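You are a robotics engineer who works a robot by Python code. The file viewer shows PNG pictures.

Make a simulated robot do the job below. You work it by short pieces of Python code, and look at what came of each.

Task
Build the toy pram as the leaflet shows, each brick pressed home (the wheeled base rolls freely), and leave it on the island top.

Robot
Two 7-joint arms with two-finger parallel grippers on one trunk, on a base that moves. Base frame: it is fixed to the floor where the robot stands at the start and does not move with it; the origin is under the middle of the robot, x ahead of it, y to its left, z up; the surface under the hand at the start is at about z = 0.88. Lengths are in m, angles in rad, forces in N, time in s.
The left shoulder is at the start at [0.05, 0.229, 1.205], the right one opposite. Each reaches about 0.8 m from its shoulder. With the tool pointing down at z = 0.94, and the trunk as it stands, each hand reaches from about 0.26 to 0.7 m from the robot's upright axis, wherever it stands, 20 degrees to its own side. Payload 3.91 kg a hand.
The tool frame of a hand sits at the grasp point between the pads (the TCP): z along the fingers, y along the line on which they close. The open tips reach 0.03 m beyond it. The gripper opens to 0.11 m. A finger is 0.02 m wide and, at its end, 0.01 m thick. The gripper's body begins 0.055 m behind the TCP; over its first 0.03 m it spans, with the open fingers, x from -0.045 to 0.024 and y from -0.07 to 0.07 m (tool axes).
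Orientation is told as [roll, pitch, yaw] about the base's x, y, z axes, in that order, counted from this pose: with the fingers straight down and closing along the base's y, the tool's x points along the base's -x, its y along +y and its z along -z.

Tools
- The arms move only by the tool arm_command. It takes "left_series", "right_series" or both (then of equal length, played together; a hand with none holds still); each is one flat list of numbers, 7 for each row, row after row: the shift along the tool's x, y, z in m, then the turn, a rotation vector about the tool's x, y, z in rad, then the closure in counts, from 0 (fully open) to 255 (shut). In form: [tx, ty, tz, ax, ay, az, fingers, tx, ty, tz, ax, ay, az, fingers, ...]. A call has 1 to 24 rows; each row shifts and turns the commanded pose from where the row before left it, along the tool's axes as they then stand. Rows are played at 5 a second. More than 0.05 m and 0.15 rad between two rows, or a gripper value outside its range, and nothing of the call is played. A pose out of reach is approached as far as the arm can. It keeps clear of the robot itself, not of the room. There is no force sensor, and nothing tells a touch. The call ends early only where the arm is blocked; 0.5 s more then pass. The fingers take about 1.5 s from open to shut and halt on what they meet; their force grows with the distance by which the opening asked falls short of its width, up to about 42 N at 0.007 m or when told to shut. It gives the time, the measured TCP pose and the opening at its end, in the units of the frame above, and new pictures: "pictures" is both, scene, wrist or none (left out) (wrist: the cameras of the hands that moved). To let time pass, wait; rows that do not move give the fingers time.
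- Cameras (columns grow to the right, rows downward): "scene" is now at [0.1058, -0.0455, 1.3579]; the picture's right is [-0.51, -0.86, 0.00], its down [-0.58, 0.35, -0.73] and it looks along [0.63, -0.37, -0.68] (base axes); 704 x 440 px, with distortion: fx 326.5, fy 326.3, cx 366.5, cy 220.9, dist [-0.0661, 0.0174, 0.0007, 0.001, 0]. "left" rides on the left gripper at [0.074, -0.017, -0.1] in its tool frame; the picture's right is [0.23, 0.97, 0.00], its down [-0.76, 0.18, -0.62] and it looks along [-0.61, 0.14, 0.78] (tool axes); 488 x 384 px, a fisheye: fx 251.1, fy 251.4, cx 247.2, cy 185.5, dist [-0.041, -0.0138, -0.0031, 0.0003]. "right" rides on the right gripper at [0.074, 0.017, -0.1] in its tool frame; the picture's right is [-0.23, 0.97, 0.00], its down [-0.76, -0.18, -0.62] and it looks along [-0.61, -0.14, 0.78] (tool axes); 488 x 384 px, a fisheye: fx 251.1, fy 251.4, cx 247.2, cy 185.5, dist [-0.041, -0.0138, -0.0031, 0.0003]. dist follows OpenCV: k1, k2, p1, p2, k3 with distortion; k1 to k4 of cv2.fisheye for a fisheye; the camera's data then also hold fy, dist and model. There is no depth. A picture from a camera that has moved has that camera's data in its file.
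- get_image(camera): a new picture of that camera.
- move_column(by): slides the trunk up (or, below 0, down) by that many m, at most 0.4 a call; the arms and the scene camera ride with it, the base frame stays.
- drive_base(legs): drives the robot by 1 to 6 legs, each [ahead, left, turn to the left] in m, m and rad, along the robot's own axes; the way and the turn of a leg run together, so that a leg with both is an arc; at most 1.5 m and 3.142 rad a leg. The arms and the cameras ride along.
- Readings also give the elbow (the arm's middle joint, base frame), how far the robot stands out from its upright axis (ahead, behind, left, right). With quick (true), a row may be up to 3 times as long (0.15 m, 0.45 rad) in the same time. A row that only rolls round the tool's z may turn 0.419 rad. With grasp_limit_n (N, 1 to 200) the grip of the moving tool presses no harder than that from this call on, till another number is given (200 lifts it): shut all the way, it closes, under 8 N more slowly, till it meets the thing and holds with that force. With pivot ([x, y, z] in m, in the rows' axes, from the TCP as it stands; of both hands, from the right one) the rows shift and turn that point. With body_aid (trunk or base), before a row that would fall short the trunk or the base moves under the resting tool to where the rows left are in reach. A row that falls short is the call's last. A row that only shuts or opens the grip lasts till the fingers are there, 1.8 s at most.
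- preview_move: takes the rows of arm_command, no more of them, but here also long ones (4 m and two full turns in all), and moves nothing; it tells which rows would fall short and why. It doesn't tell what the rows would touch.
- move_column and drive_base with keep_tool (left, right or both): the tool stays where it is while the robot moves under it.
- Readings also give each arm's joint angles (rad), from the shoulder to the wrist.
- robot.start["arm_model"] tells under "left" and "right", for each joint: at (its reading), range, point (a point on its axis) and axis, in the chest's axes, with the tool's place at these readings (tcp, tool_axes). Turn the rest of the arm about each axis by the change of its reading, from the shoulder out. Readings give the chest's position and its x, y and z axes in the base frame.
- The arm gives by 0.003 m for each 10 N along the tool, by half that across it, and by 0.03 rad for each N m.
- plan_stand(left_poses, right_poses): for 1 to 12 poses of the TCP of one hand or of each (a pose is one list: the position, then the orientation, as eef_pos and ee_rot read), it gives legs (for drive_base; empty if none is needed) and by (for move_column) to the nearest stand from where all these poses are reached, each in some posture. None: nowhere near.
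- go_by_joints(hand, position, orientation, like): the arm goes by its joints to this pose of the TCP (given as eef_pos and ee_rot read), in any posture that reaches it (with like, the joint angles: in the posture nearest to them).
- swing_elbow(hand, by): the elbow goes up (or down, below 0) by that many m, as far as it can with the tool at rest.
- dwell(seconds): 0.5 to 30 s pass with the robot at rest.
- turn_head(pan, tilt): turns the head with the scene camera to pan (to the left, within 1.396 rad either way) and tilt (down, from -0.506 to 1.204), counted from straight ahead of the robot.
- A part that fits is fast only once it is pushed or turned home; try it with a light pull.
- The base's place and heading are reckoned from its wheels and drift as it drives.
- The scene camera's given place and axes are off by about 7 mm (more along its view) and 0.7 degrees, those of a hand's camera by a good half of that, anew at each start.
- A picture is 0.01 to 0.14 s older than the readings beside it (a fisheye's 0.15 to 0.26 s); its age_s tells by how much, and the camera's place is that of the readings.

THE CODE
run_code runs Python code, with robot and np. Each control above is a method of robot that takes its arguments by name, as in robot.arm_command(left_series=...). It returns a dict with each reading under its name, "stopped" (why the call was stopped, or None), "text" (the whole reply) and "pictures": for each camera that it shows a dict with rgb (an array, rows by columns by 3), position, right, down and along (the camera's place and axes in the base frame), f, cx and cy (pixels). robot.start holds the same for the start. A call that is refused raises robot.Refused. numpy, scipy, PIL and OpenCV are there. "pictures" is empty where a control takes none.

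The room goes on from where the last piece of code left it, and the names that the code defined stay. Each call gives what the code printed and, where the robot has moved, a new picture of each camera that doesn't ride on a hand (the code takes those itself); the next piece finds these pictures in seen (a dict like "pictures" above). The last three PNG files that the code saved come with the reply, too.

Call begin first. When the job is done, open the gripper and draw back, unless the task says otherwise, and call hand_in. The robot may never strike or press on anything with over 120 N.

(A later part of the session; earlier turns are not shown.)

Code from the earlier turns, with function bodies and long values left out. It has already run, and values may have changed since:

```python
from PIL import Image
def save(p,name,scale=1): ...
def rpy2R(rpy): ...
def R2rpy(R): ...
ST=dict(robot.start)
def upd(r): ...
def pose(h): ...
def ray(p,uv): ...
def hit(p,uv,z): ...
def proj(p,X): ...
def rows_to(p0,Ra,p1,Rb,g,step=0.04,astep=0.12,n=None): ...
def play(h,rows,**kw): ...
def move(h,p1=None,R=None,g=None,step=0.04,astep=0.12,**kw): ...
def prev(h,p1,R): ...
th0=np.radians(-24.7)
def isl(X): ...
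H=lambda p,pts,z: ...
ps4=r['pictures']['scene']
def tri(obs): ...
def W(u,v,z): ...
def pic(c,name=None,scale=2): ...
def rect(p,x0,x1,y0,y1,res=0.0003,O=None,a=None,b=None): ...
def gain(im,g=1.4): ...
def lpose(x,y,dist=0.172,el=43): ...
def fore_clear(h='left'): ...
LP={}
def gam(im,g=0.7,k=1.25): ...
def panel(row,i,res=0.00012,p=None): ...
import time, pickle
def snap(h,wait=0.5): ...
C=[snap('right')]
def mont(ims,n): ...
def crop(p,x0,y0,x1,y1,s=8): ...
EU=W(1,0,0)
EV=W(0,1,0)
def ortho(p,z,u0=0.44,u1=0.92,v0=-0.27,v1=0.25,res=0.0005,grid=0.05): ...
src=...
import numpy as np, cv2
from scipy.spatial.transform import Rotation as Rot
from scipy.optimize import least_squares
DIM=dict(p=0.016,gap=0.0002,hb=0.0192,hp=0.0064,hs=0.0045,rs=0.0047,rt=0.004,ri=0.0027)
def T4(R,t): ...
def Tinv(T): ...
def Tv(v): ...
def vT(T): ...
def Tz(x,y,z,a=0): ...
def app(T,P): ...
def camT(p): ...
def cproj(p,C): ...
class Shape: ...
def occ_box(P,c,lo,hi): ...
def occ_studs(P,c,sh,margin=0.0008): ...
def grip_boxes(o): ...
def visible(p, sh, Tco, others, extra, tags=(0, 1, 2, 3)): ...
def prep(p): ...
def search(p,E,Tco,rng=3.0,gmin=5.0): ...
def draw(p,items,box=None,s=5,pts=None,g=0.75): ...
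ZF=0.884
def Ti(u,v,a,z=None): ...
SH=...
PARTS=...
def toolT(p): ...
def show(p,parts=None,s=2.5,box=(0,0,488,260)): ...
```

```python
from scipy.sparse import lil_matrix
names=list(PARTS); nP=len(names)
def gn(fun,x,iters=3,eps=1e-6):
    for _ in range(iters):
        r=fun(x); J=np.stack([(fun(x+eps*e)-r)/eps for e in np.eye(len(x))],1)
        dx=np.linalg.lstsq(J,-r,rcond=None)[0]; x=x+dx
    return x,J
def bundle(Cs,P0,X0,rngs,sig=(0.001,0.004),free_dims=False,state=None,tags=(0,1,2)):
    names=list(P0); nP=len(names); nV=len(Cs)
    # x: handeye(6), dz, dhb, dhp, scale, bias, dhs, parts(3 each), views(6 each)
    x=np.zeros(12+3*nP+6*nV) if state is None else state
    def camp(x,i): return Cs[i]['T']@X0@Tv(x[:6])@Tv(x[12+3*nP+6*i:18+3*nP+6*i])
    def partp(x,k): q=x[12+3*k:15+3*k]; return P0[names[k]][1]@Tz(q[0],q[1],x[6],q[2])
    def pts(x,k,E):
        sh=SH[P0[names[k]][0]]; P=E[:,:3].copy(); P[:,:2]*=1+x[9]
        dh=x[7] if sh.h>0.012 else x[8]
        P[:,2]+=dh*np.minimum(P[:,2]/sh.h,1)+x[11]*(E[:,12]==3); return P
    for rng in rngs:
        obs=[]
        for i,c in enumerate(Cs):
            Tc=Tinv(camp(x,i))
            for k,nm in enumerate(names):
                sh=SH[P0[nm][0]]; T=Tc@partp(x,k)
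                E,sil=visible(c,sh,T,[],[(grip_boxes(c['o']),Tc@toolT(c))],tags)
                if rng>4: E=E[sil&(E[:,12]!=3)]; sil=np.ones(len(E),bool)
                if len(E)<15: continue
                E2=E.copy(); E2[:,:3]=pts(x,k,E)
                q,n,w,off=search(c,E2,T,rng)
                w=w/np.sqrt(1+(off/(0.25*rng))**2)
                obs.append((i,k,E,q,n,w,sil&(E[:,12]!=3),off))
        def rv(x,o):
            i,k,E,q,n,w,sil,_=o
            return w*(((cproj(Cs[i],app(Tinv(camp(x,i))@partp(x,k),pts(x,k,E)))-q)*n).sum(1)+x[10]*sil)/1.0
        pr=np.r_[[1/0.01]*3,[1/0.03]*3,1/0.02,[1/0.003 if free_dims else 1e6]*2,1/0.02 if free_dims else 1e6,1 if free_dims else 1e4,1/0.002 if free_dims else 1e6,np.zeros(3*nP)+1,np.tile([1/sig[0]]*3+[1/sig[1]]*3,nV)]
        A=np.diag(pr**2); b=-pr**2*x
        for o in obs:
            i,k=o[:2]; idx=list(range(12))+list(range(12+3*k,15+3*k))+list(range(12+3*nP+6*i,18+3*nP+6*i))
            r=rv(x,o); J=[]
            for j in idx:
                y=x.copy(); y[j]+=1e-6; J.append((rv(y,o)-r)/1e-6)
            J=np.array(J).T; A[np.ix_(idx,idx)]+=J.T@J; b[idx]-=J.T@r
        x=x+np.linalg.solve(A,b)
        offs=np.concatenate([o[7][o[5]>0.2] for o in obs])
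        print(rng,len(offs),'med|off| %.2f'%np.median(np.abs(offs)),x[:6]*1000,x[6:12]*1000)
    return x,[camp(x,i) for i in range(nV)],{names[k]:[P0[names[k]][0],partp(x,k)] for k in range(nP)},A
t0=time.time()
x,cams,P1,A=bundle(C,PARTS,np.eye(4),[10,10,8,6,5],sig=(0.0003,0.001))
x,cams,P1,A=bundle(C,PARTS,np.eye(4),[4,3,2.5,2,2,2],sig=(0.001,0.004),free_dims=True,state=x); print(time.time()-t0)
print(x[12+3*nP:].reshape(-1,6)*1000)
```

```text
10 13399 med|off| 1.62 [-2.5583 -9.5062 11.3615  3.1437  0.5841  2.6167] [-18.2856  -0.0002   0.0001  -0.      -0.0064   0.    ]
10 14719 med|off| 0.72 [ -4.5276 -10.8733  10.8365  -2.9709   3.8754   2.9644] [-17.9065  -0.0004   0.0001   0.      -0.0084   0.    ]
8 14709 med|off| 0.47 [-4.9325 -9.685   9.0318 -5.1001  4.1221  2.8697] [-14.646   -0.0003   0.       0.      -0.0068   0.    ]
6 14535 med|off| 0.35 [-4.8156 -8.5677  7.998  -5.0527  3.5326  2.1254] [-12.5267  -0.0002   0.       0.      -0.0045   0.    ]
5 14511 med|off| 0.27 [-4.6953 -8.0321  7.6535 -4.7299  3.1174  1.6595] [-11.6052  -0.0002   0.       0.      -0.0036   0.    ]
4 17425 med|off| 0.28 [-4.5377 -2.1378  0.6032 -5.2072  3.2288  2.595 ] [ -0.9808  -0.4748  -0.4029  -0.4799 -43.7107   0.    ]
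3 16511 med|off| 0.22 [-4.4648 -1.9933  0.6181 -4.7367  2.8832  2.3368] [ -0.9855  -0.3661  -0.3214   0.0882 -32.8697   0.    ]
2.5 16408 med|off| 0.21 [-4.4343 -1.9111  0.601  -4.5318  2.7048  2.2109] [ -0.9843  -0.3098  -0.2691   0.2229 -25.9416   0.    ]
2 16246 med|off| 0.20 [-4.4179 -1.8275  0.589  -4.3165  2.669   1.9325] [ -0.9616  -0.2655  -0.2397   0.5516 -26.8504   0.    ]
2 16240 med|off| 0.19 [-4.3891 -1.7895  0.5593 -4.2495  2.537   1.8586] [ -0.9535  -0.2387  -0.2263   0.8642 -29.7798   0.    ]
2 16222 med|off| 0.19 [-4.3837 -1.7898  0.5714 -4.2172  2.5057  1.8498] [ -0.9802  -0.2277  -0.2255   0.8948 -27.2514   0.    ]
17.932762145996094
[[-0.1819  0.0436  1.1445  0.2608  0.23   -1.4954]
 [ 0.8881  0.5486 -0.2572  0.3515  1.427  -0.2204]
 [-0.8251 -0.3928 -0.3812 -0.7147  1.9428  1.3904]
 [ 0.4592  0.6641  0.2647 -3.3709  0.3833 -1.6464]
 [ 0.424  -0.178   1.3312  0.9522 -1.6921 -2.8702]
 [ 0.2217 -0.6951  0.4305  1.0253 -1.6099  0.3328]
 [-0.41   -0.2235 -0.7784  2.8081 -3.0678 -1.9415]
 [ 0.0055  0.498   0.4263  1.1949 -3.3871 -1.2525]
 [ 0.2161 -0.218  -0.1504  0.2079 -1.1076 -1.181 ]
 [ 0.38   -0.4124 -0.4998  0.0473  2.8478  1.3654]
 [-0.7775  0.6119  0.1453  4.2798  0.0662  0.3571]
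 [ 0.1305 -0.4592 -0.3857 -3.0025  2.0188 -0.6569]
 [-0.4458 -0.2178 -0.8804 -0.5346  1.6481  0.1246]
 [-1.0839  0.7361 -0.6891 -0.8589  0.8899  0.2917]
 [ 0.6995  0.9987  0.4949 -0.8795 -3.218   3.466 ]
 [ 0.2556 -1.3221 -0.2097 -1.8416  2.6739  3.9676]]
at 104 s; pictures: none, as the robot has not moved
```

```python
Xs=[Tinv(toolT(c))@cm for c,cm in zip(C,cams)]
Xm=T4(Rot.from_matrix([X[:3,:3] for X in Xs]).mean().as_matrix(),np.mean([X[:3,3] for X in Xs],0)); print(Xm)
d1=np.array([vT(Tinv(toolT(c))@cm@Tinv(Xm)) for c,cm in zip(C,cams)])*1000
Xn=[Tinv(toolT(c))@c['T'] for c in C]; Xn=T4(Rot.from_matrix([X[:3,:3] for X in Xn]).mean().as_matrix(),np.mean([X[:3,3] for X in Xn],0)); print(Xn)
d2=np.array([vT(Tinv(c['T']@Tinv(Xn))@cm@Tinv(Xm)) for c,cm in zip(C,cams)])*1000
print(d1.std(0),d2.std(0),((d1+d2)/2).std(0)); print(d1.round(1))
XR=Xm.copy()
def fingerE(o):
    P=[]
    for sg in(-1,1):
        for t in np.linspace(0,1,25):
            P+=[[-.01+.02*t,sg*o/2,0.03],[.01,sg*o/2,0.03-0.085*t],[-.01,sg*o/2,0.03-0.085*t],[.01,sg*(o/2+0.01*t),0.03]]
    return np.array(P)
Image.fromarray(mont([draw(C[1],[(fingerE(0.11),Tinv(XR),(255,0,0))],(90,100,450,260),4),draw(C[7],[(fingerE(0.11),Tinv(XR),(255,0,0))],(90,100,450,260),4)],1)).save('a.png')
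```

```text
[[-0.2268 -0.7587 -0.6107  0.076 ]
 [ 0.9739 -0.1787 -0.1397  0.0133]
 [-0.0031 -0.6264  0.7795 -0.0986]
 [ 0.      0.      0.      1.    ]]
[[-0.2269 -0.7617 -0.6069  0.074 ]
 [ 0.9739 -0.1775 -0.1414  0.0174]
 [-0.     -0.6231  0.7821 -0.1002]
 [ 0.      0.      0.      1.    ]]
[1.0496 1.0742 0.7151 1.7848 2.5393 1.4307] [0.6673 0.5697 0.5886 2.0327 2.0949 1.5541] [0.6428 0.7336 0.5978 1.7115 2.2711 1.4428]
[[-0.1  0.7  0.4  0.3  2.4 -0.4]
 [-0.1  0.9 -0.8  0.6  0.6 -1.1]
 [-0.3 -1.8  1.2 -0.6 -2.4 -0.8]
 [-0.6  1.4  0.4  0.7 -3.3 -1.3]
 [ 0.7  1.2  0.8 -1.2  1.6 -1. ]
 [ 0.3  0.   0.4 -0.4  1.  -0.6]
 [-0.4 -1.7 -0.6  1.8  2.6  0.3]
 [-2.3 -0.9  0.   1.9  0.9  1.7]
 [-1.3 -0.7 -0.2  3.1  1.3  0.7]
 [-1.5  0.5  0.3  0.9 -2.  -0.6]
 [ 0.1 -1.8  0.4 -1.   5.6 -1. ]
 [ 1.3  1.6 -0.   0.7 -4.  -1.2]
 [ 0.6  0.1 -1.3 -2.1  0.8 -0.8]
 [ 1.5  0.5 -1.  -0.6 -1.2  0. ]
 [ 0.7 -0.1 -0.9  0.7 -0.3  3.9]
 [ 1.5  0.   0.9 -4.9 -3.8  2.3]]
at 104 s; pictures: a.png
```

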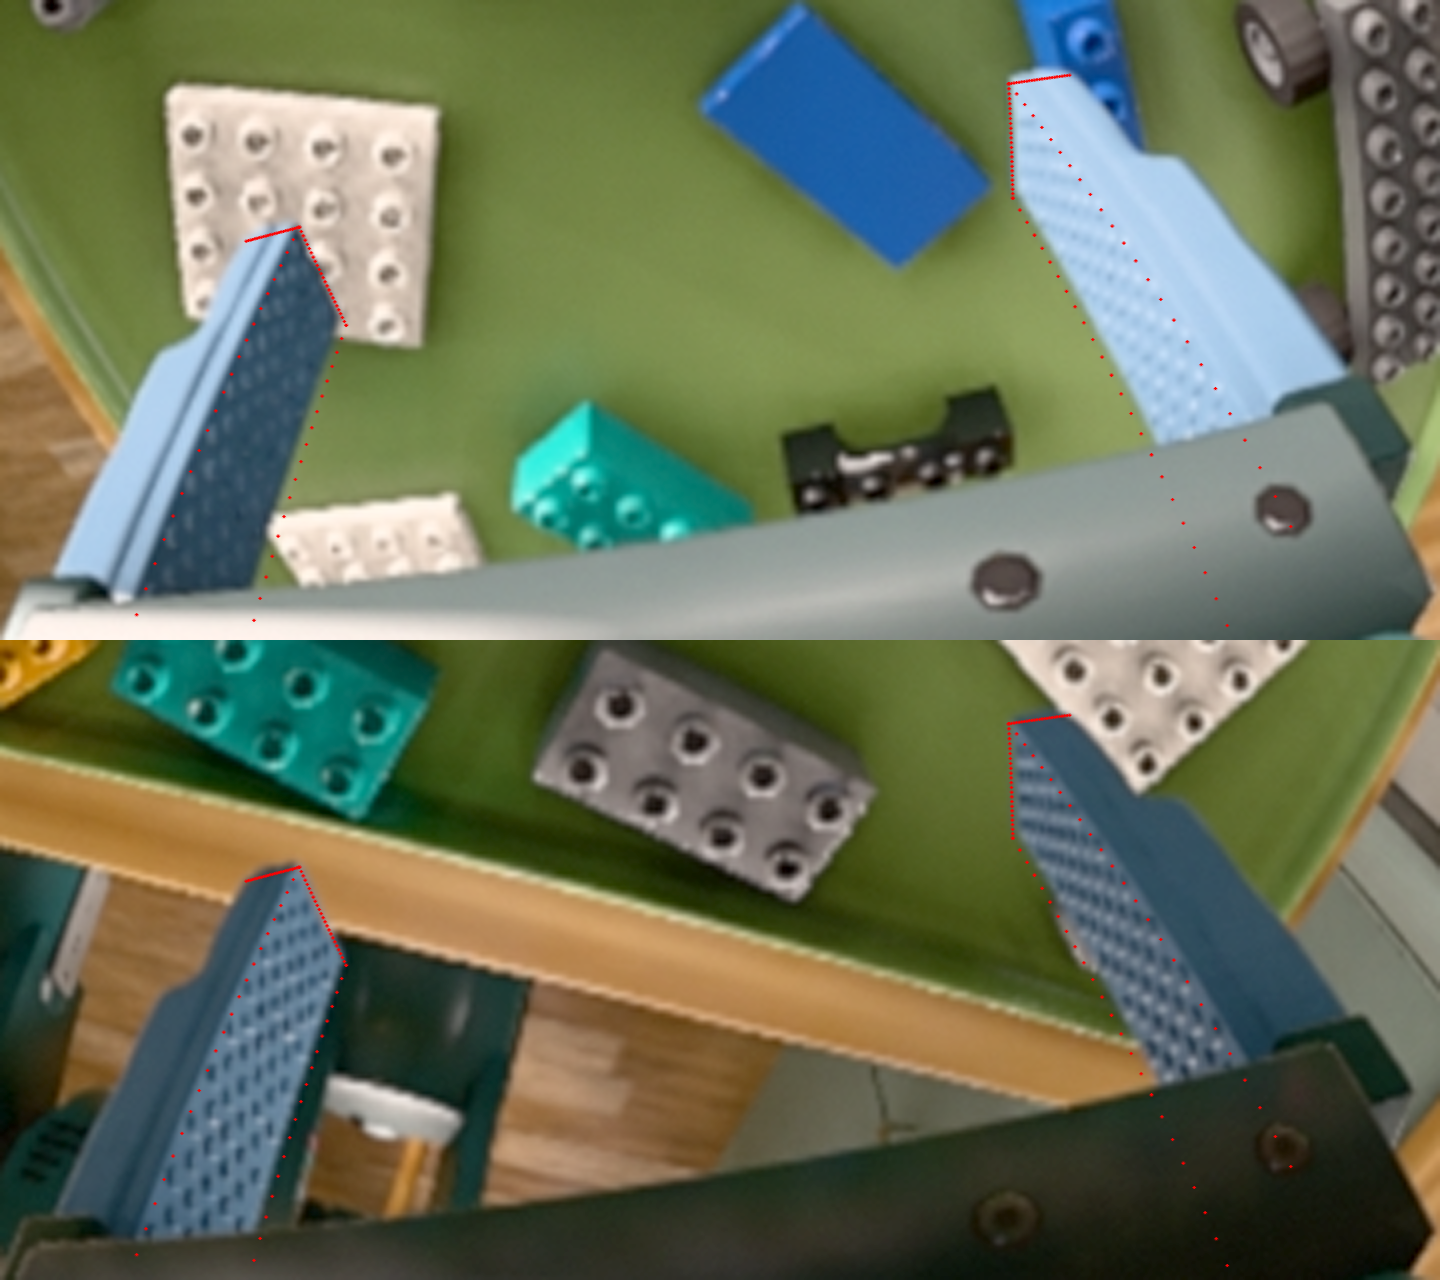

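```python
AM=robot.start['arm_model']
def fk(h,q,chest=True,allp=False):
    m=AM[h]; T=np.eye(4); pts=[]
    for j in range(7):
        a=np.array(m['axis'][j]); a=a/np.linalg.norm(a); p=np.array(m['point'][j]); pts.append(app(T,p))
        R=Rot.from_rotvec(a*(q[j]-m['at'][j])).as_matrix(); T=T@T4(R,p-R@p)
    U,_,V=np.linalg.svd(np.array(m['tool_axes']).T); T=T@T4(U@V,m['tcp'])
    if chest:
        U,_,V=np.linalg.svd(np.array(ST['chest axes']).T); Cc=T4(U@V,ST['chest position'])
        if abs(Cc[1,0]-np.sin(ST['robot x, y, heading'][2]))>0.05: Cc[:3,:3]=Cc[:3,:3].T
        T=Cc@T; pts=[app(Cc,p) for p in pts]
    return (T,np.array(pts)) if allp else T
q=np.array(ST['right_joint angles']); T,pp=fk('right',q,allp=True); print(T[:3,3],ST['right_eef_pos'],pp[3],ST['right_elbow'])
def ik(h,Tt,q0,elz=None):
    rg=np.array(AM[h]['range'])
    def f(q):
        T,pp=fk(h,q,allp=True); r=np.r_[(T[:3,3]-Tt[:3,3])*10,Rot.from_matrix(Tt[:3,:3].T@T[:3,:3]).as_rotvec(),0.003*(q-q0)]
        return np.r_[r,(pp[3][2]-elz)*1.0] if elz else r
    s=least_squares(f,np.clip(q0,rg[:,0]+0.02,rg[:,1]-0.02),bounds=(rg[:,0]+0.01,rg[:,1]-0.01)); return s.x,np.linalg.norm(s.fun[:6])
for (u,v,z) in [(0.45,-0.25,1.08),(0.42,-0.32,1.08)]:
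    Tt=T4(rpy2R([0,0,th0-0.3]),W(u,v,z))
    qa,e=ik('right',Tt,q); print('A',qa,e)
    qb,e=ik('right',Tt,np.array([qa[0]+np.pi,np.pi-qa[1],qa[2]-np.pi,*qa[3:]]),elz=1.25); print('B',qb,e)
    for t in np.linspace(0,1,7):
        T,pp=fk('right',qa+(qb-qa)*t,allp=True); print('  ',isl(T[:3,3]),isl(pp[3]),T[:3,2])
for (u,v,z) in [(0.5,0.18,0.92),(0.5,-0.15,0.92),(0.62,0.0,0.95),(0.8,0.1,0.92),(0.8,-0.2,0.92)]:
    print((u,v,z),*ik('right',T4(rpy2R([0,0,th0]),W(u,v,z)),qb,elz=1.2))
```

```text
[ 0.5487 -0.3843  0.9855] [0.5494, -0.3847, 0.9868] [ 0.2953 -0.4816  1.3061] [0.2943, -0.4833, 1.3083]
A [-0.9409  1.3336  1.2851  2.4429 -1.4044  1.8889 -2.1508] 1.1125500537308066e-05
B [ 1.152   1.8597 -0.9465  2.443  -1.3266  1.6221 -2.2071] 2.0563612932839408e-05
   [[ 0.45 -0.25  1.08]] [[ 0.2186 -0.4157  1.173 ]] [-0.  0. -1.]
   [[ 0.4665 -0.2218  1.0784]] [[ 0.2522 -0.4185  1.1774]] [ 0.0168  0.0218 -0.9996]
   [[ 0.475  -0.2069  1.0807]] [[ 0.2736 -0.4194  1.1968]] [ 0.0063  0.0033 -1.    ]
   [[ 0.4769 -0.207   1.084 ]] [[ 0.2775 -0.4192  1.2229]] [-0.0156 -0.0342 -0.9993]
   [[ 0.4727 -0.219   1.0866]] [[ 0.2631 -0.4179  1.2461]] [-0.0347 -0.0622 -0.9975]
   [[ 0.463  -0.2363  1.0863]] [[ 0.2338 -0.4156  1.2573]] [-0.0356 -0.0553 -0.9978]
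   [[ 0.45 -0.25  1.08]] [[ 0.1973 -0.4118  1.2498]] [ 0.  0. -1.]
A [-1.0786  1.1124  1.4777  2.3464 -1.4741  1.9705 -2.4864] 1.1446585499952748e-05
B [ 1.3289  2.0857 -1.1673  2.3465 -1.3517  1.6234 -2.5427] 1.9870559716076242e-06
   [[ 0.42 -0.32  1.08]] [[ 0.1546 -0.3972  1.1515]] [-0.  0. -1.]
   [[ 0.4683 -0.2663  1.0741]] [[ 0.2206 -0.4114  1.1455]] [ 0.0511  0.0527 -0.9973]
   [[ 0.4926 -0.2346  1.0818]] [[ 0.2668 -0.4182  1.1759]] [ 0.0291  0.0149 -0.9995]
   [[ 0.4975 -0.235   1.0919]] [[ 0.2772 -0.4192  1.2238]] [-0.0227 -0.0728 -0.9971]
   [[ 0.4854 -0.2627  1.1008]] [[ 0.249  -0.4151  1.2651]] [-0.0739 -0.1379 -0.9877]
   [[ 0.4563 -0.2992  1.1009]] [[ 0.1923 -0.4056  1.2783]] [-0.0847 -0.1189 -0.9893]
   [[ 0.42 -0.32  1.08]] [[ 0.1281 -0.3894  1.2499]] [-0. -0. -1.]
(0.5, 0.18, 0.92) [ 1.5598  0.0354 -1.8866  1.8843 -1.6822  1.274  -1.2659] 2.2529330475953488e-05
(0.5, -0.15, 0.92) [ 1.5522  1.2915 -1.9722  2.3727 -1.8842  1.2875 -2.006 ] 1.750288541787982e-05
(0.62, 0.0, 0.95) [ 1.5491  0.639  -1.7708  1.9068 -1.6586  1.3757 -1.8551] 1.3781099747335831e-05
(0.8, 0.1, 0.92) [ 1.5744 -0.0889 -2.1476  0.6515 -1.0911  1.2364 -2.4764] 0.0001071908125682601
(0.8, -0.2, 0.92) [ 1.5624  0.6144 -1.9535  0.959  -1.3462  1.2519 -2.8236] 3.962852164068092e-05
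at 104 s; pictures: none, as the robot has not moved
```

```python
r=move('right',W(0.58,-0.15,1.08),[0,0,th0-0.3])
r=move('right',W(0.46,-0.22,1.08),[0,0,th0-0.3]); print(r['right_joint angles'],isl(r['right_elbow']))
qa=np.array(r['right_joint angles'])
Tt=T4(rpy2R([0,0,th0-0.3]),W(0.46,-0.22,1.08))
qb,e=ik('right',Tt,np.array([1.55,1.6,-1.6,2.44,-1.55,1.55,-2.1]),elz=1.23); print(qb,e)
for t in np.linspace(0,1,7):
    T,pp=fk('right',qa+(qb-qa)*t,allp=True); print('  ',isl(T[:3,3]),isl(pp[3]),T[:3,2])
```

```text
[-0.342, 1.41, 0.707, 2.466, -1.389, 1.915, -1.993] [[ 0.2621 -0.4197  1.1708]]
[ 1.2114  1.7058 -0.9601  2.4706 -1.3407  1.69   -2.0401] 2.3257041214417205e-05
   [[ 0.4614 -0.2206  1.0846]] [[ 0.2609 -0.4186  1.1703]] [ 0.0017 -0.008  -1.    ]
   [[ 0.4676 -0.2092  1.0853]] [[ 0.2749 -0.4194  1.1824]] [ 0.0014 -0.0147 -0.9999]
   [[ 0.4705 -0.2042  1.0862]] [[ 0.2813 -0.4199  1.1975]] [-0.0054 -0.0289 -0.9996]
   [[ 0.4708 -0.2047  1.0867]] [[ 0.2797 -0.4203  1.2125]] [-0.0139 -0.0419 -0.999 ]
   [[ 0.4687 -0.2091  1.0862]] [[ 0.2709 -0.4205  1.2245]] [-0.0192 -0.0456 -0.9988]
   [[ 0.4648 -0.2151  1.0842]] [[ 0.2566 -0.4204  1.2309]] [-0.0162 -0.0329 -0.9993]
   [[ 0.46 -0.22  1.08]] [[ 0.2391 -0.42    1.2298]] [ 0.  0. -1.]
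at 107 s; pictures: scene
```

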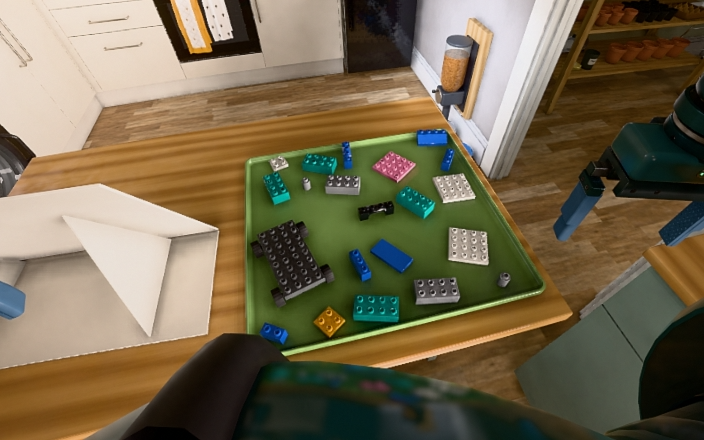

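```python
qb,e=ik('right',Tt,np.array([1.7,1.6,-1.5,2.44,-1.4,1.6,-2.1])); print(qb,e)
r=upd(robot.go_by_joints(hand='right',position=list(map(float,W(0.46,-0.22,1.08))),orientation=[0,0,float(th0-0.3)],like=list(map(float,qb)))); print(r['text'])
r=move('right',W(0.62,0.0,1.04),[0,0,th0]); print(r['text'])
```

```text
[ 1.731   1.6809 -1.4495  2.4706 -1.3595  1.7575 -2.0248] 1.451218966623034e-06
time: 111.4
left_eef_pos: [0.5833, 0.1655, 1.1459]
left_ee_rot: [-0.002, -0.002, -0.132]
left_opening: 0.11
left_joint angles: [2.286, 1.356, -1.735, 2.435, 2.082, -1.796, 1.415]
left_elbow: [0.5578, 0.4559, 1.2585]
right_eef_pos: [0.3251, -0.3914, 1.0803]
right_ee_rot: [-0.004, -0.003, -0.732]
right_opening: 0.1099
right_joint angles: [1.417, 1.691, -1.127, 2.468, -1.335, 1.737, -2.033]
right_elbow: [0.0439, -0.4825, 1.215]
trunk travel left (down, up): [-0.427, 0.076]
robot x, y, heading: [0.2345, 0.0212, -0.423]
stands out: [0.305, 0.295, 0.589, 0.603]
chest position: [0.2364, 0.022, 1.2056]
chest axes: [[0.9119, -0.4105, -0.0003], [0.4105, 0.9119, 0.0001], [0.0002, -0.0002, 1.0]]
head pan, tilt: [-0.25, 0.901]
time: 113.3
left_eef_pos: [0.5832, 0.1656, 1.1455]
left_ee_rot: [-0.002, -0.004, -0.132]
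left_opening: 0.11
left_joint angles: [2.295, 1.353, -1.731, 2.429, 2.091, -1.801, 1.417]
left_elbow: [0.5588, 0.458, 1.2581]
right_eef_pos: [0.5648, -0.26, 1.0408]
right_ee_rot: [-0.003, 0.006, -0.434]
right_opening: 0.1099
right_joint angles: [1.435, 0.634, -1.311, 1.915, -1.609, 1.778, -1.869]
right_elbow: [0.3555, -0.4644, 1.166]
right joints allow a turn about the tool's z of: [4.887, -1.047]
trunk travel left (down, up): [-0.427, 0.076]
robot x, y, heading: [0.2345, 0.0212, -0.423]
stands out: [0.463, 0.295, 0.589, 0.461]
chest position: [0.2355, 0.0234, 1.2014]
chest axes: [[0.9118, -0.4105, 0.0001], [0.4105, 0.9118, 0.0], [-0.0001, 0.0, 1.0]]
head pan, tilt: [-0.25, 0.901]
at 113 s; pictures: scene
```

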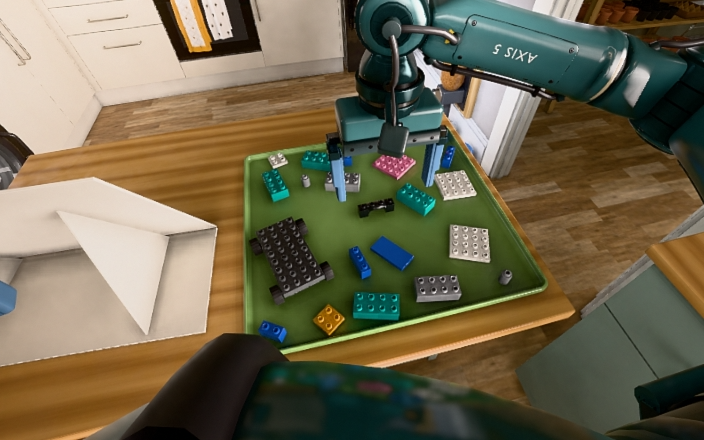

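```python
src2=r'''
def occ_studs(P,c,sh,margin=0.0006):
    out=np.zeros(len(P),bool)
    S3=sh.S3 if hasattr(sh,'S3') else np.array([[a,b,sh.h] for a,b in sh.studs]).reshape(-1,3)
    if len(S3)==0: return out
    d=c-P
    for h in np.unique(S3[:,2].round(5)):
        S=S3[np.abs(S3[:,2]-h)<1e-4,:2]
        for z,r in((0.001,DIM['rs']),(DIM['hs']*0.6,DIM['rs']*0.95),(DIM['hs']-1e-4,DIM['rt'])):
            with np.errstate(divide='ignore',invalid='ignore'): t=(h+z-P[:,2])/d[:,2]
            m=(t>0)&(t<1)&~out
            if not m.any(): continue
            Q=P[m,:2]+d[m,:2]*t[m,None]
            out[m]|=(((Q[:,None]-S[None])**2).sum(2).min(1)<(r+margin)**2)
    return out
class Asm:
    def __init__(s,parts,extra_boxes=()):
        s.kind='asm';s.boxes=list(extra_boxes);s.parts=parts;per=[]
        for sh,T in parts:
            bb=[]
            for lo,hi in sh.boxes:
                Q=app(T,np.array([lo,hi]));bb.append((Q.min(0),Q.max(0)))
            per.append(bb);s.boxes+=bb
        def inside(P,k,m=0.0):
            o=np.zeros(len(P),bool)
            for j,bb in enumerate(per):
                if j==k: continue
                for lo,hi in bb: o|=((P>lo-m)&(P<hi+m)).all(1)
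            return o
        Es=[];S3=[];s.H=[]
        for k,(sh,T) in enumerate(parts):
            E=sh.E.copy();R=T[:3,:3];E[:,:3]=app(T,E[:,:3])
            for j in(3,6,9): E[:,j:j+3]=E[:,j:j+3]@R.T
            P,n1,n2,tag=E[:,:3],E[:,6:9],E[:,9:12],E[:,12]
            a=inside(P+0.001*n2-0.001*n1,k);b=inside(P+0.001*n1-0.001*n2,k)
            drop=np.where(tag==2,a,a|b)
            drop=np.where(tag==3,inside(P,k,0.0005),drop)
            flush=(tag==2)&b
            E[flush,6:9]=E[flush,9:12]
            Es.append(np.c_[E[~drop],np.full((~drop).sum(),k)])
            for q in sh.studs:
                c=app(T,np.array([q[0],q[1],sh.h]))
                if not inside(c[None]+[0,0,0.002],k)[0]: S3.append(c)
        s.E=np.vstack(Es);s.S3=np.array(S3).reshape(-1,3);s.h=0.0192;s.b=0.016;s.studs=[1]
def visible(p,sh,Tco,others,extra,tags=(0,1,2,3)):
    E=sh.E; E=E[np.isin(E[:,12],tags)]
    c=Tinv(Tco)[:3,3];P=E[:,:3];v=c-P;dist=np.linalg.norm(v,axis=1);v=v/dist[:,None]
    d1=(v*E[:,6:9]).sum(1);d2=(v*E[:,9:12]).sum(1);tag=E[:,12]
    ok=(d1>0.02)|(d2>0.02)
    sil=(d1<=0.02)|(d2<=0.02)
    hh=np.array([q[0].h for q in sh.parts])[E[:,13].astype(int)] if sh.kind=='asm' else sh.h
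    wid=np.where(tag!=1,hh,2*sh.b)*np.where(tag==1,np.minimum(np.abs(d1),np.abs(d2)),np.abs(d2))*p['f']/dist
    ok&=~((~sil)&(wid<2.5)&(tag!=3))
    ok&=~((tag==3)&(d1<0.5))
    E,sil=E[ok],sil[ok];P=E[:,:3];tag=E[:,12];ok=np.ones(len(E),bool)
    Po=P+0.0002*(E[:,6:9]+E[:,9:12])*(tag!=3)[:,None]
    ok&=~(occ_studs(Po,c,sh)&(tag!=3))
    if sh.kind in('slope','asm'):
        for lo,hi in sh.boxes: ok&=~occ_box(Po,c,lo+3e-4,hi-3e-4)
    Pc=app(Tco,Po)
    for s2,T2 in others:
        Ti_=Tinv(T2);P2=app(Ti_,Pc);c2=Ti_[:3,3]
        m=getattr(s2,'margin',0.0008)
        for lo,hi in s2.boxes: ok&=~occ_box(P2,c2,lo-[m,m,-3e-4],hi+[m,m,-3e-4])
        ok&=~occ_studs(P2,c2,s2)
    for B,T2 in extra:
        Ti_=Tinv(T2);P2=app(Ti_,Pc);c2=Ti_[:3,3]
        for lo,hi in B: ok&=~occ_box(P2,c2,lo,hi)
    uv=cproj(p,Pc);H,Wd=p['rgb'].shape[:2]
    ok&=(uv[:,0]>5)&(uv[:,0]<Wd-6)&(uv[:,1]>5)&(uv[:,1]<H-6)&(Pc[:,2]>0)
    if p['model']=='fisheye': ok&=np.hypot(uv[:,0]-p['cx'],uv[:,1]-p['cy'])<245
    return E[ok],sil[ok]
def fit(items,x0,sig,rngs=(4,3,2.5,2,2,1.5),tags=(0,1,2),mu=None,extra=None,noise=1.2):
    # items: (picture, shape, f(x)->Tco)
    x=np.array(x0,float);mu=x.copy() if mu is None else np.array(mu,float);pr=1/np.array(sig,float)
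    for rng in rngs:
        obs=[];Ts=[f(x) for _,_,f in items]
        for i,(p,sh,f) in enumerate(items):
            oth=[(s2,Ts[j]) for j,(p2,s2,_) in enumerate(items) if j!=i and p2 is p]
            ex_=[(grip_boxes(p['o']),Tinv(p['X']))] if 'X' in p else []
            ex_+=p.get('occ',[])
            E,sil=visible(p,sh,Ts[i],oth,ex_,getattr(sh,'tags',tags))
            if rng>4.5: E=E[sil&(E[:,12]!=3)]
            if len(E)<4: obs.append(None);continue
            q,n,w,off=search(p,E,Ts[i],rng)
            obs.append((E,q,n,w/np.sqrt(1+(off/(0.25*rng))**2)/noise,off,w))
        def res(x):
            r=[pr*(x-mu)]
            if extra: r.append(extra(x))
            for (p,sh,f),o in zip(items,obs):
                if o: r.append(o[3]*((cproj(p,app(f(x),o[0][:,:3]))-o[1])*o[2]).sum(1))
            return np.concatenate(r)
        r=res(x);J=np.stack([(res(x+1e-6*e)-r)/1e-6 for e in np.eye(len(x))],1)
        A=J.T@J;x=x-np.linalg.solve(A,J.T@r)
    info=dict(sd=np.sqrt(np.diag(np.linalg.inv(A))),obs=obs,q=[(int((o[5]>0.2).sum()),round(float(np.median(np.abs(o[4][o[5]>0.2]))),2) if (o[5]>0.2).any() else -1) if o else (0,-1) for o in obs])
    return x,info
def overlay(items,x,info,p,s=5,box=None,g=0.75):
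    cols=[(255,0,0),(255,255,0),(255,0,255),(0,255,255)]
    return draw(p,[(o[0],f(x),cols[i%4]) for i,((p2,sh,f),o) in enumerate(zip(items,info['obs'])) if o and p2 is p],box,s,g=g)
'''
exec(src2); open('vis.py','a').write(src2)
XX={'right':XR,'left':None}; XN={'right':Xn}
def snap(h,wait=0.5):
    if wait: upd(robot.dwell(seconds=wait))
    r=robot.get_image(camera=h); p=dict(r['pictures'][h]); p['tp'],p['tR']=pose(h); p['h']=h; p['o']=ST[h+'_opening']
    if XX[h] is not None:
        p['X']=XX[h]; p['tool']=camT(p)@Tinv(XN[h]); p['T']=p['tool']@XX[h]
        p['raw']=camT(p); p['position']=p['T'][:3,3]; p['right'],p['down'],p['along']=p['T'][:3,:3].T
    return p
D=[]
for (u,v,z,y) in [(0.66,0.08,1.0,0.0),(0.68,0.12,0.99,0.3),(0.63,0.10,0.99,-1.2),(0.76,0.08,0.99,-0.3),(0.80,-0.02,1.0,0.0),(0.80,-0.14,1.0,0.0)]:
    r=move('right',W(u,v,z),[0,0,th0+y]); p=snap('right'); D.append(p); print(isl(p['tool'][:3,3]),r['right_joint angles'],r['right_elbow'][2])
Image.fromarray(mont([c['rgb'][:260] for c in D],3)).save('m.png')
Image.fromarray(ortho(D[0],0.91)).save('a.png');Image.fromarray(ortho(D[4],0.902,u1=0.92,u0=0.64)).save('b.png')
```

```text
[[0.6586 0.0792 1.0022]] [1.389, 0.368, -1.395, 1.649, -1.731, 1.688, -1.881] 1.1598
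[[0.6804 0.1219 0.9888]] [1.401, 0.215, -1.435, 1.449, -1.747, 1.648, -2.217] 1.1588
[[0.6304 0.1003 0.9899]] [1.297, 0.314, -1.342, 1.71, -1.808, 1.745, -0.588] 1.1316
[[0.7605 0.0792 0.9903]] [1.419, 0.188, -1.398, 1.115, -1.77, 1.632, -1.932] 1.1676
[[ 0.7963 -0.0199  0.9986]] [1.447, 0.351, -1.398, 1.044, -1.733, 1.625, -2.449] 1.177
[[ 0.8027 -0.1407  1.0015]] [1.447, 0.576, -1.386, 1.047, -1.714, 1.62, -2.679] 1.1795
at 125 s; pictures: scene, m.png, a.png, b.png
```

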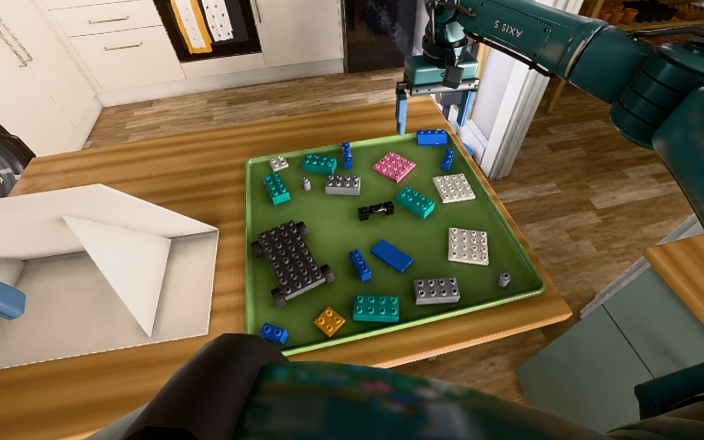

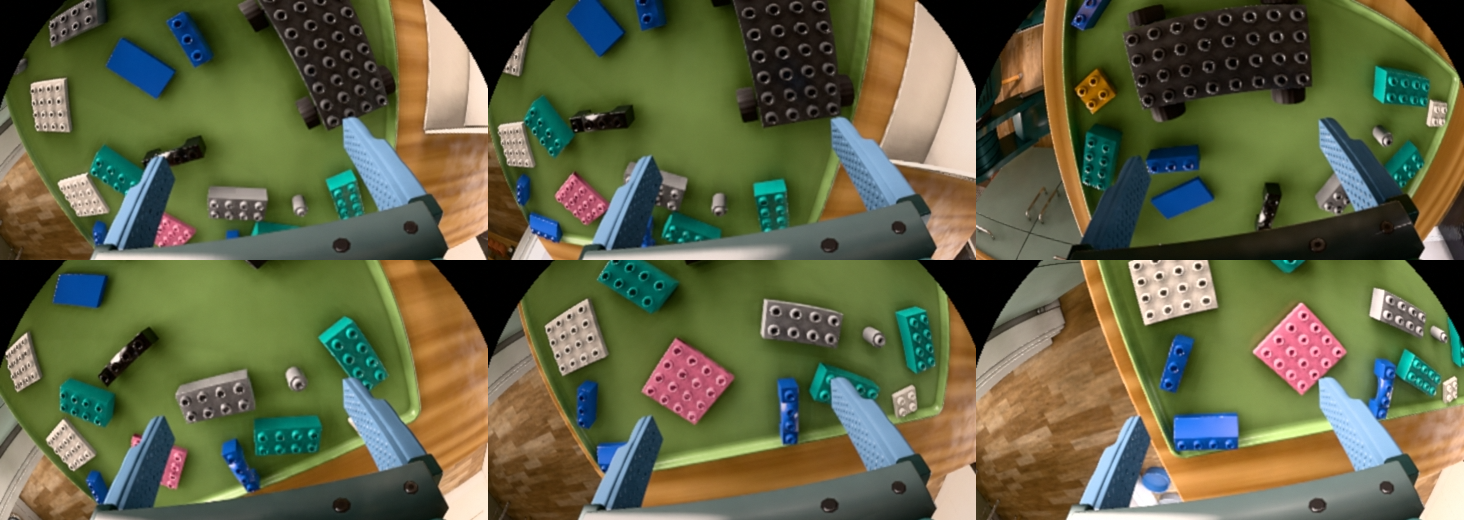

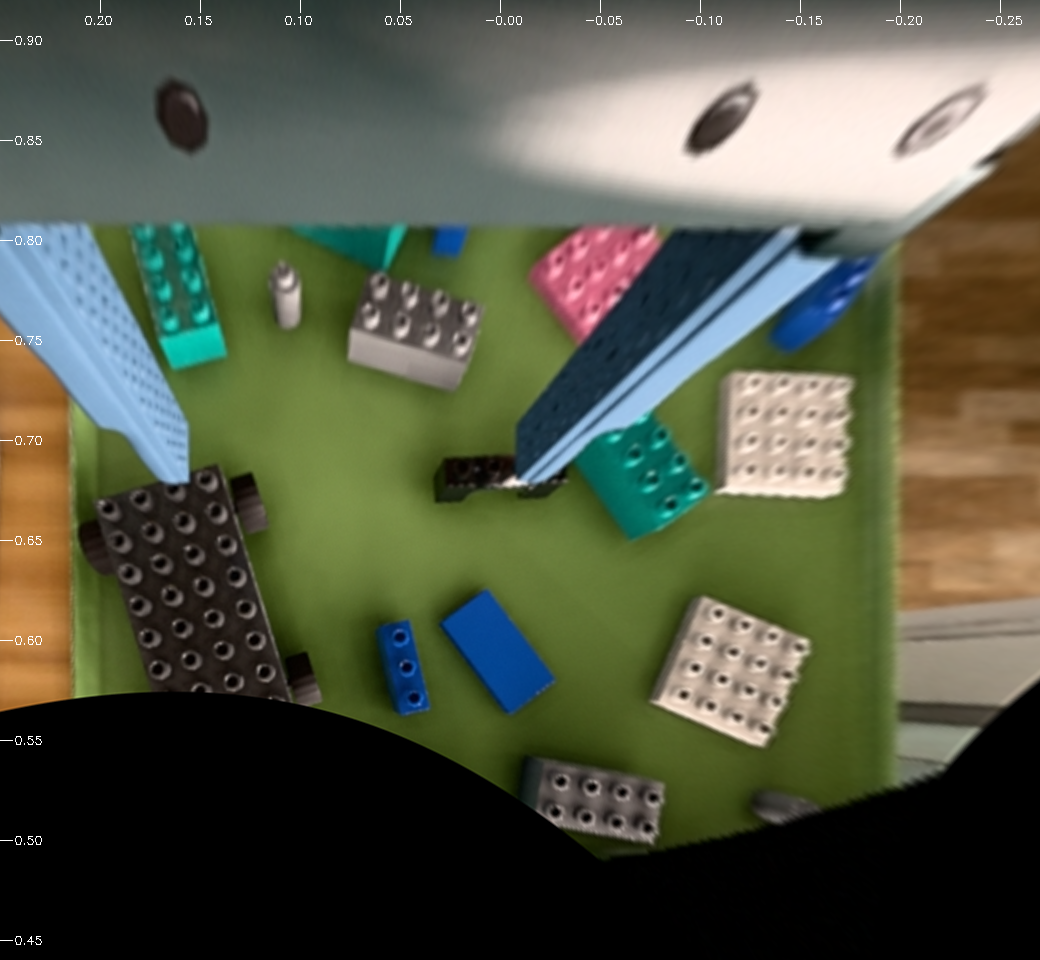

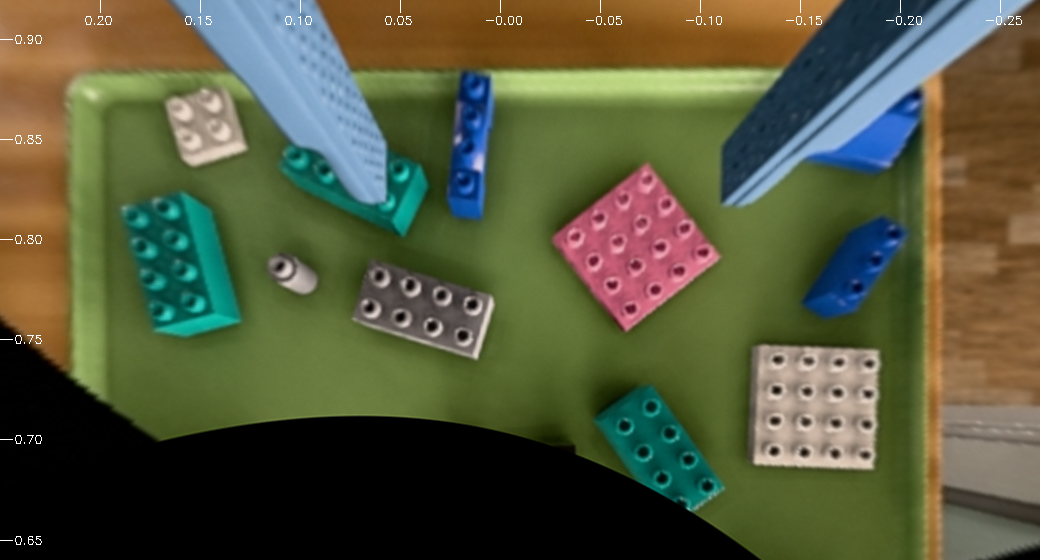

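```python
ZF=0.883
PARTS=dict(P1)
for k in PARTS: PARTS[k][1][2,3]=ZF
SH['base']=Shape(8,4,0.0064)
PARTS.update({'white2':['p44',Ti(0.717,-0.169,-1)],'pink':['p44',Ti(0.801,-0.073,40)],'grey2':['b24',Ti(0.765,0.037,74)],'teal3':['b24',Ti(0.788,0.166,13)],'teal4':['b24',Ti(0.840,0.073,66)],'white22':['p22',Ti(0.865,0.158,20)],'barch':['arch',Ti(0.853,0.016,-4)],'b13b':['b13',Ti(0.788,-0.187,-35)],'slope':['slope',Ti(0.862,-0.188,-100)],'round1':['round',Ti(0.784,0.109,0)],'round2':['round',Ti(0.510,-0.162,0)],'b12':['b12',Ti(0.503,0.18,55)],'base':['base',Ti(0.614,0.154,16,0.904)]})
for c,cm in zip(C,cams):
    c['X']=XR; c['T']=cm; c['tool']=cm@Tinv(XR); c['position']=cm[:3,3]; c['right'],c['down'],c['along']=cm[:3,:3].T
def locate(nm,views,rngs=(9,7,5,4,3,2.5,2,2),sz=0.0005,sxy=0.01,sa=0.3,show=None,sv=(0.0007,0.002)):
    sh,T0=PARTS[nm]; sh=SH[sh]
    its=[(p,sh,(lambda x,p=p,i=i:Tinv(p['T']@Tv(x[4+6*i:10+6*i]))@T0@Tz(*x[:4]))) for i,p in enumerate(views)]
    x,info=fit(its,np.zeros(4+6*len(views)),[sxy,sxy,sz,sa if sh.kind!='round' else 1e-5]+([sv[0]]*3+[sv[1]]*3)*len(views),rngs)
    PARTS[nm][1]=T0@Tz(*x[:4]); T=PARTS[nm][1]
    print(nm,isl(T[:3,3])[0],'ang %.1f'%np.degrees(np.arctan2(T[1,0],T[0,0])-th0),'d',x[:4]*1000,info['q'])
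    if show: return [overlay(its,x,info,p,show) for p,o in zip(views,info['obs']) if o]
ims=[]
for nm,vs in [('white2',[D[4],D[5]]),('pink',[D[4],D[5]]),('grey2',[D[3],D[4]]),('teal3',[D[3],D[4]]),('teal4',[D[3],D[5]]),('white22',[D[4]]),('barch',[D[4],D[3]]),('b13b',[D[5],D[4]]),('slope',[D[5]]),('round1',[D[3],D[4]]),('round2',[C[1],C[7],C[8]]),('b12',[C[7],C[8]])]:
    ims+=locate(nm,vs,show=3)[:2]
Image.fromarray(mont(ims,5)).save('a.png')
ims=locate('base',[D[2],D[1],C[4],C[12]],sz=0.01,show=4); Image.fromarray(mont(ims,2)).save('b.png')
```

```text
white2 [ 0.7167 -0.1679  0.883 ] ang -2.4 d [ -0.3652   1.1256  -0.0149 -25.0007] [(249, 0.07), (135, 0.07)]
pink [ 0.802  -0.0721  0.8831] ang 38.0 d [  1.3776   0.0563   0.0667 -35.2435] [(210, 0.19), (202, 0.09)]
grey2 [0.7671 0.0393 0.8827] ang 73.1 d [  2.777   -1.3695  -0.253  -16.5347] [(242, 0.26), (214, 0.17)]
teal3 [0.7904 0.1664 0.883 ] ang 15.4 d [ 2.4535 -0.1508 -0.0491 41.767 ] [(165, 0.2), (260, 0.19)]
teal4 [0.8378 0.0756 0.883 ] ang 63.4 d [  1.5123   3.0313   0.0378 -45.2539] [(220, 0.28), (189, 0.22)]
white22 [0.8683 0.1593 0.883 ] ang 17.3 d [  3.5404   0.1357  -0.0057 -46.5331] [(101, 0.17)]
barch [0.8521 0.0154 0.883 ] ang -6.1 d [ -0.8214  -0.6546  -0.0233 -36.4003] [(151, 0.26), (147, 0.21)]
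b13b [ 0.789  -0.1839  0.8831] ang -34.5 d [-0.965   3.0575  0.106   8.2025] [(135, 0.32), (160, 0.13)]
slope [ 0.8654 -0.1887  0.8829] ang -100.8 d [  0.1217   3.428   -0.0881 -13.1034] [(237, 0.34)]
round1 [0.786  0.1092 0.8829] ang -0.0 d [ 1.9784  0.2278 -0.0639 -0.    ] [(48, 0.76), (48, 0.4)]
round2 [ 0.5084 -0.1638  0.883 ] ang 0.0 d [-1.6105 -1.7957  0.0092  0.    ] [(49, 0.47), (0, -1), (48, 0.4)]
b12 [0.5045 0.1867 0.8828] ang 59.9 d [ 6.2953  2.6091 -0.1513 84.7157] [(139, 0.21), (133, 0.19)]
base [0.6149 0.1524 0.9045] ang 17.1 d [ 0.4079 -1.8095  0.4872 19.5975] [(215, 0.79), (188, 0.17), (321, 0.37), (292, 0.16)]
at 125 s; pictures: a.png, b.png
```

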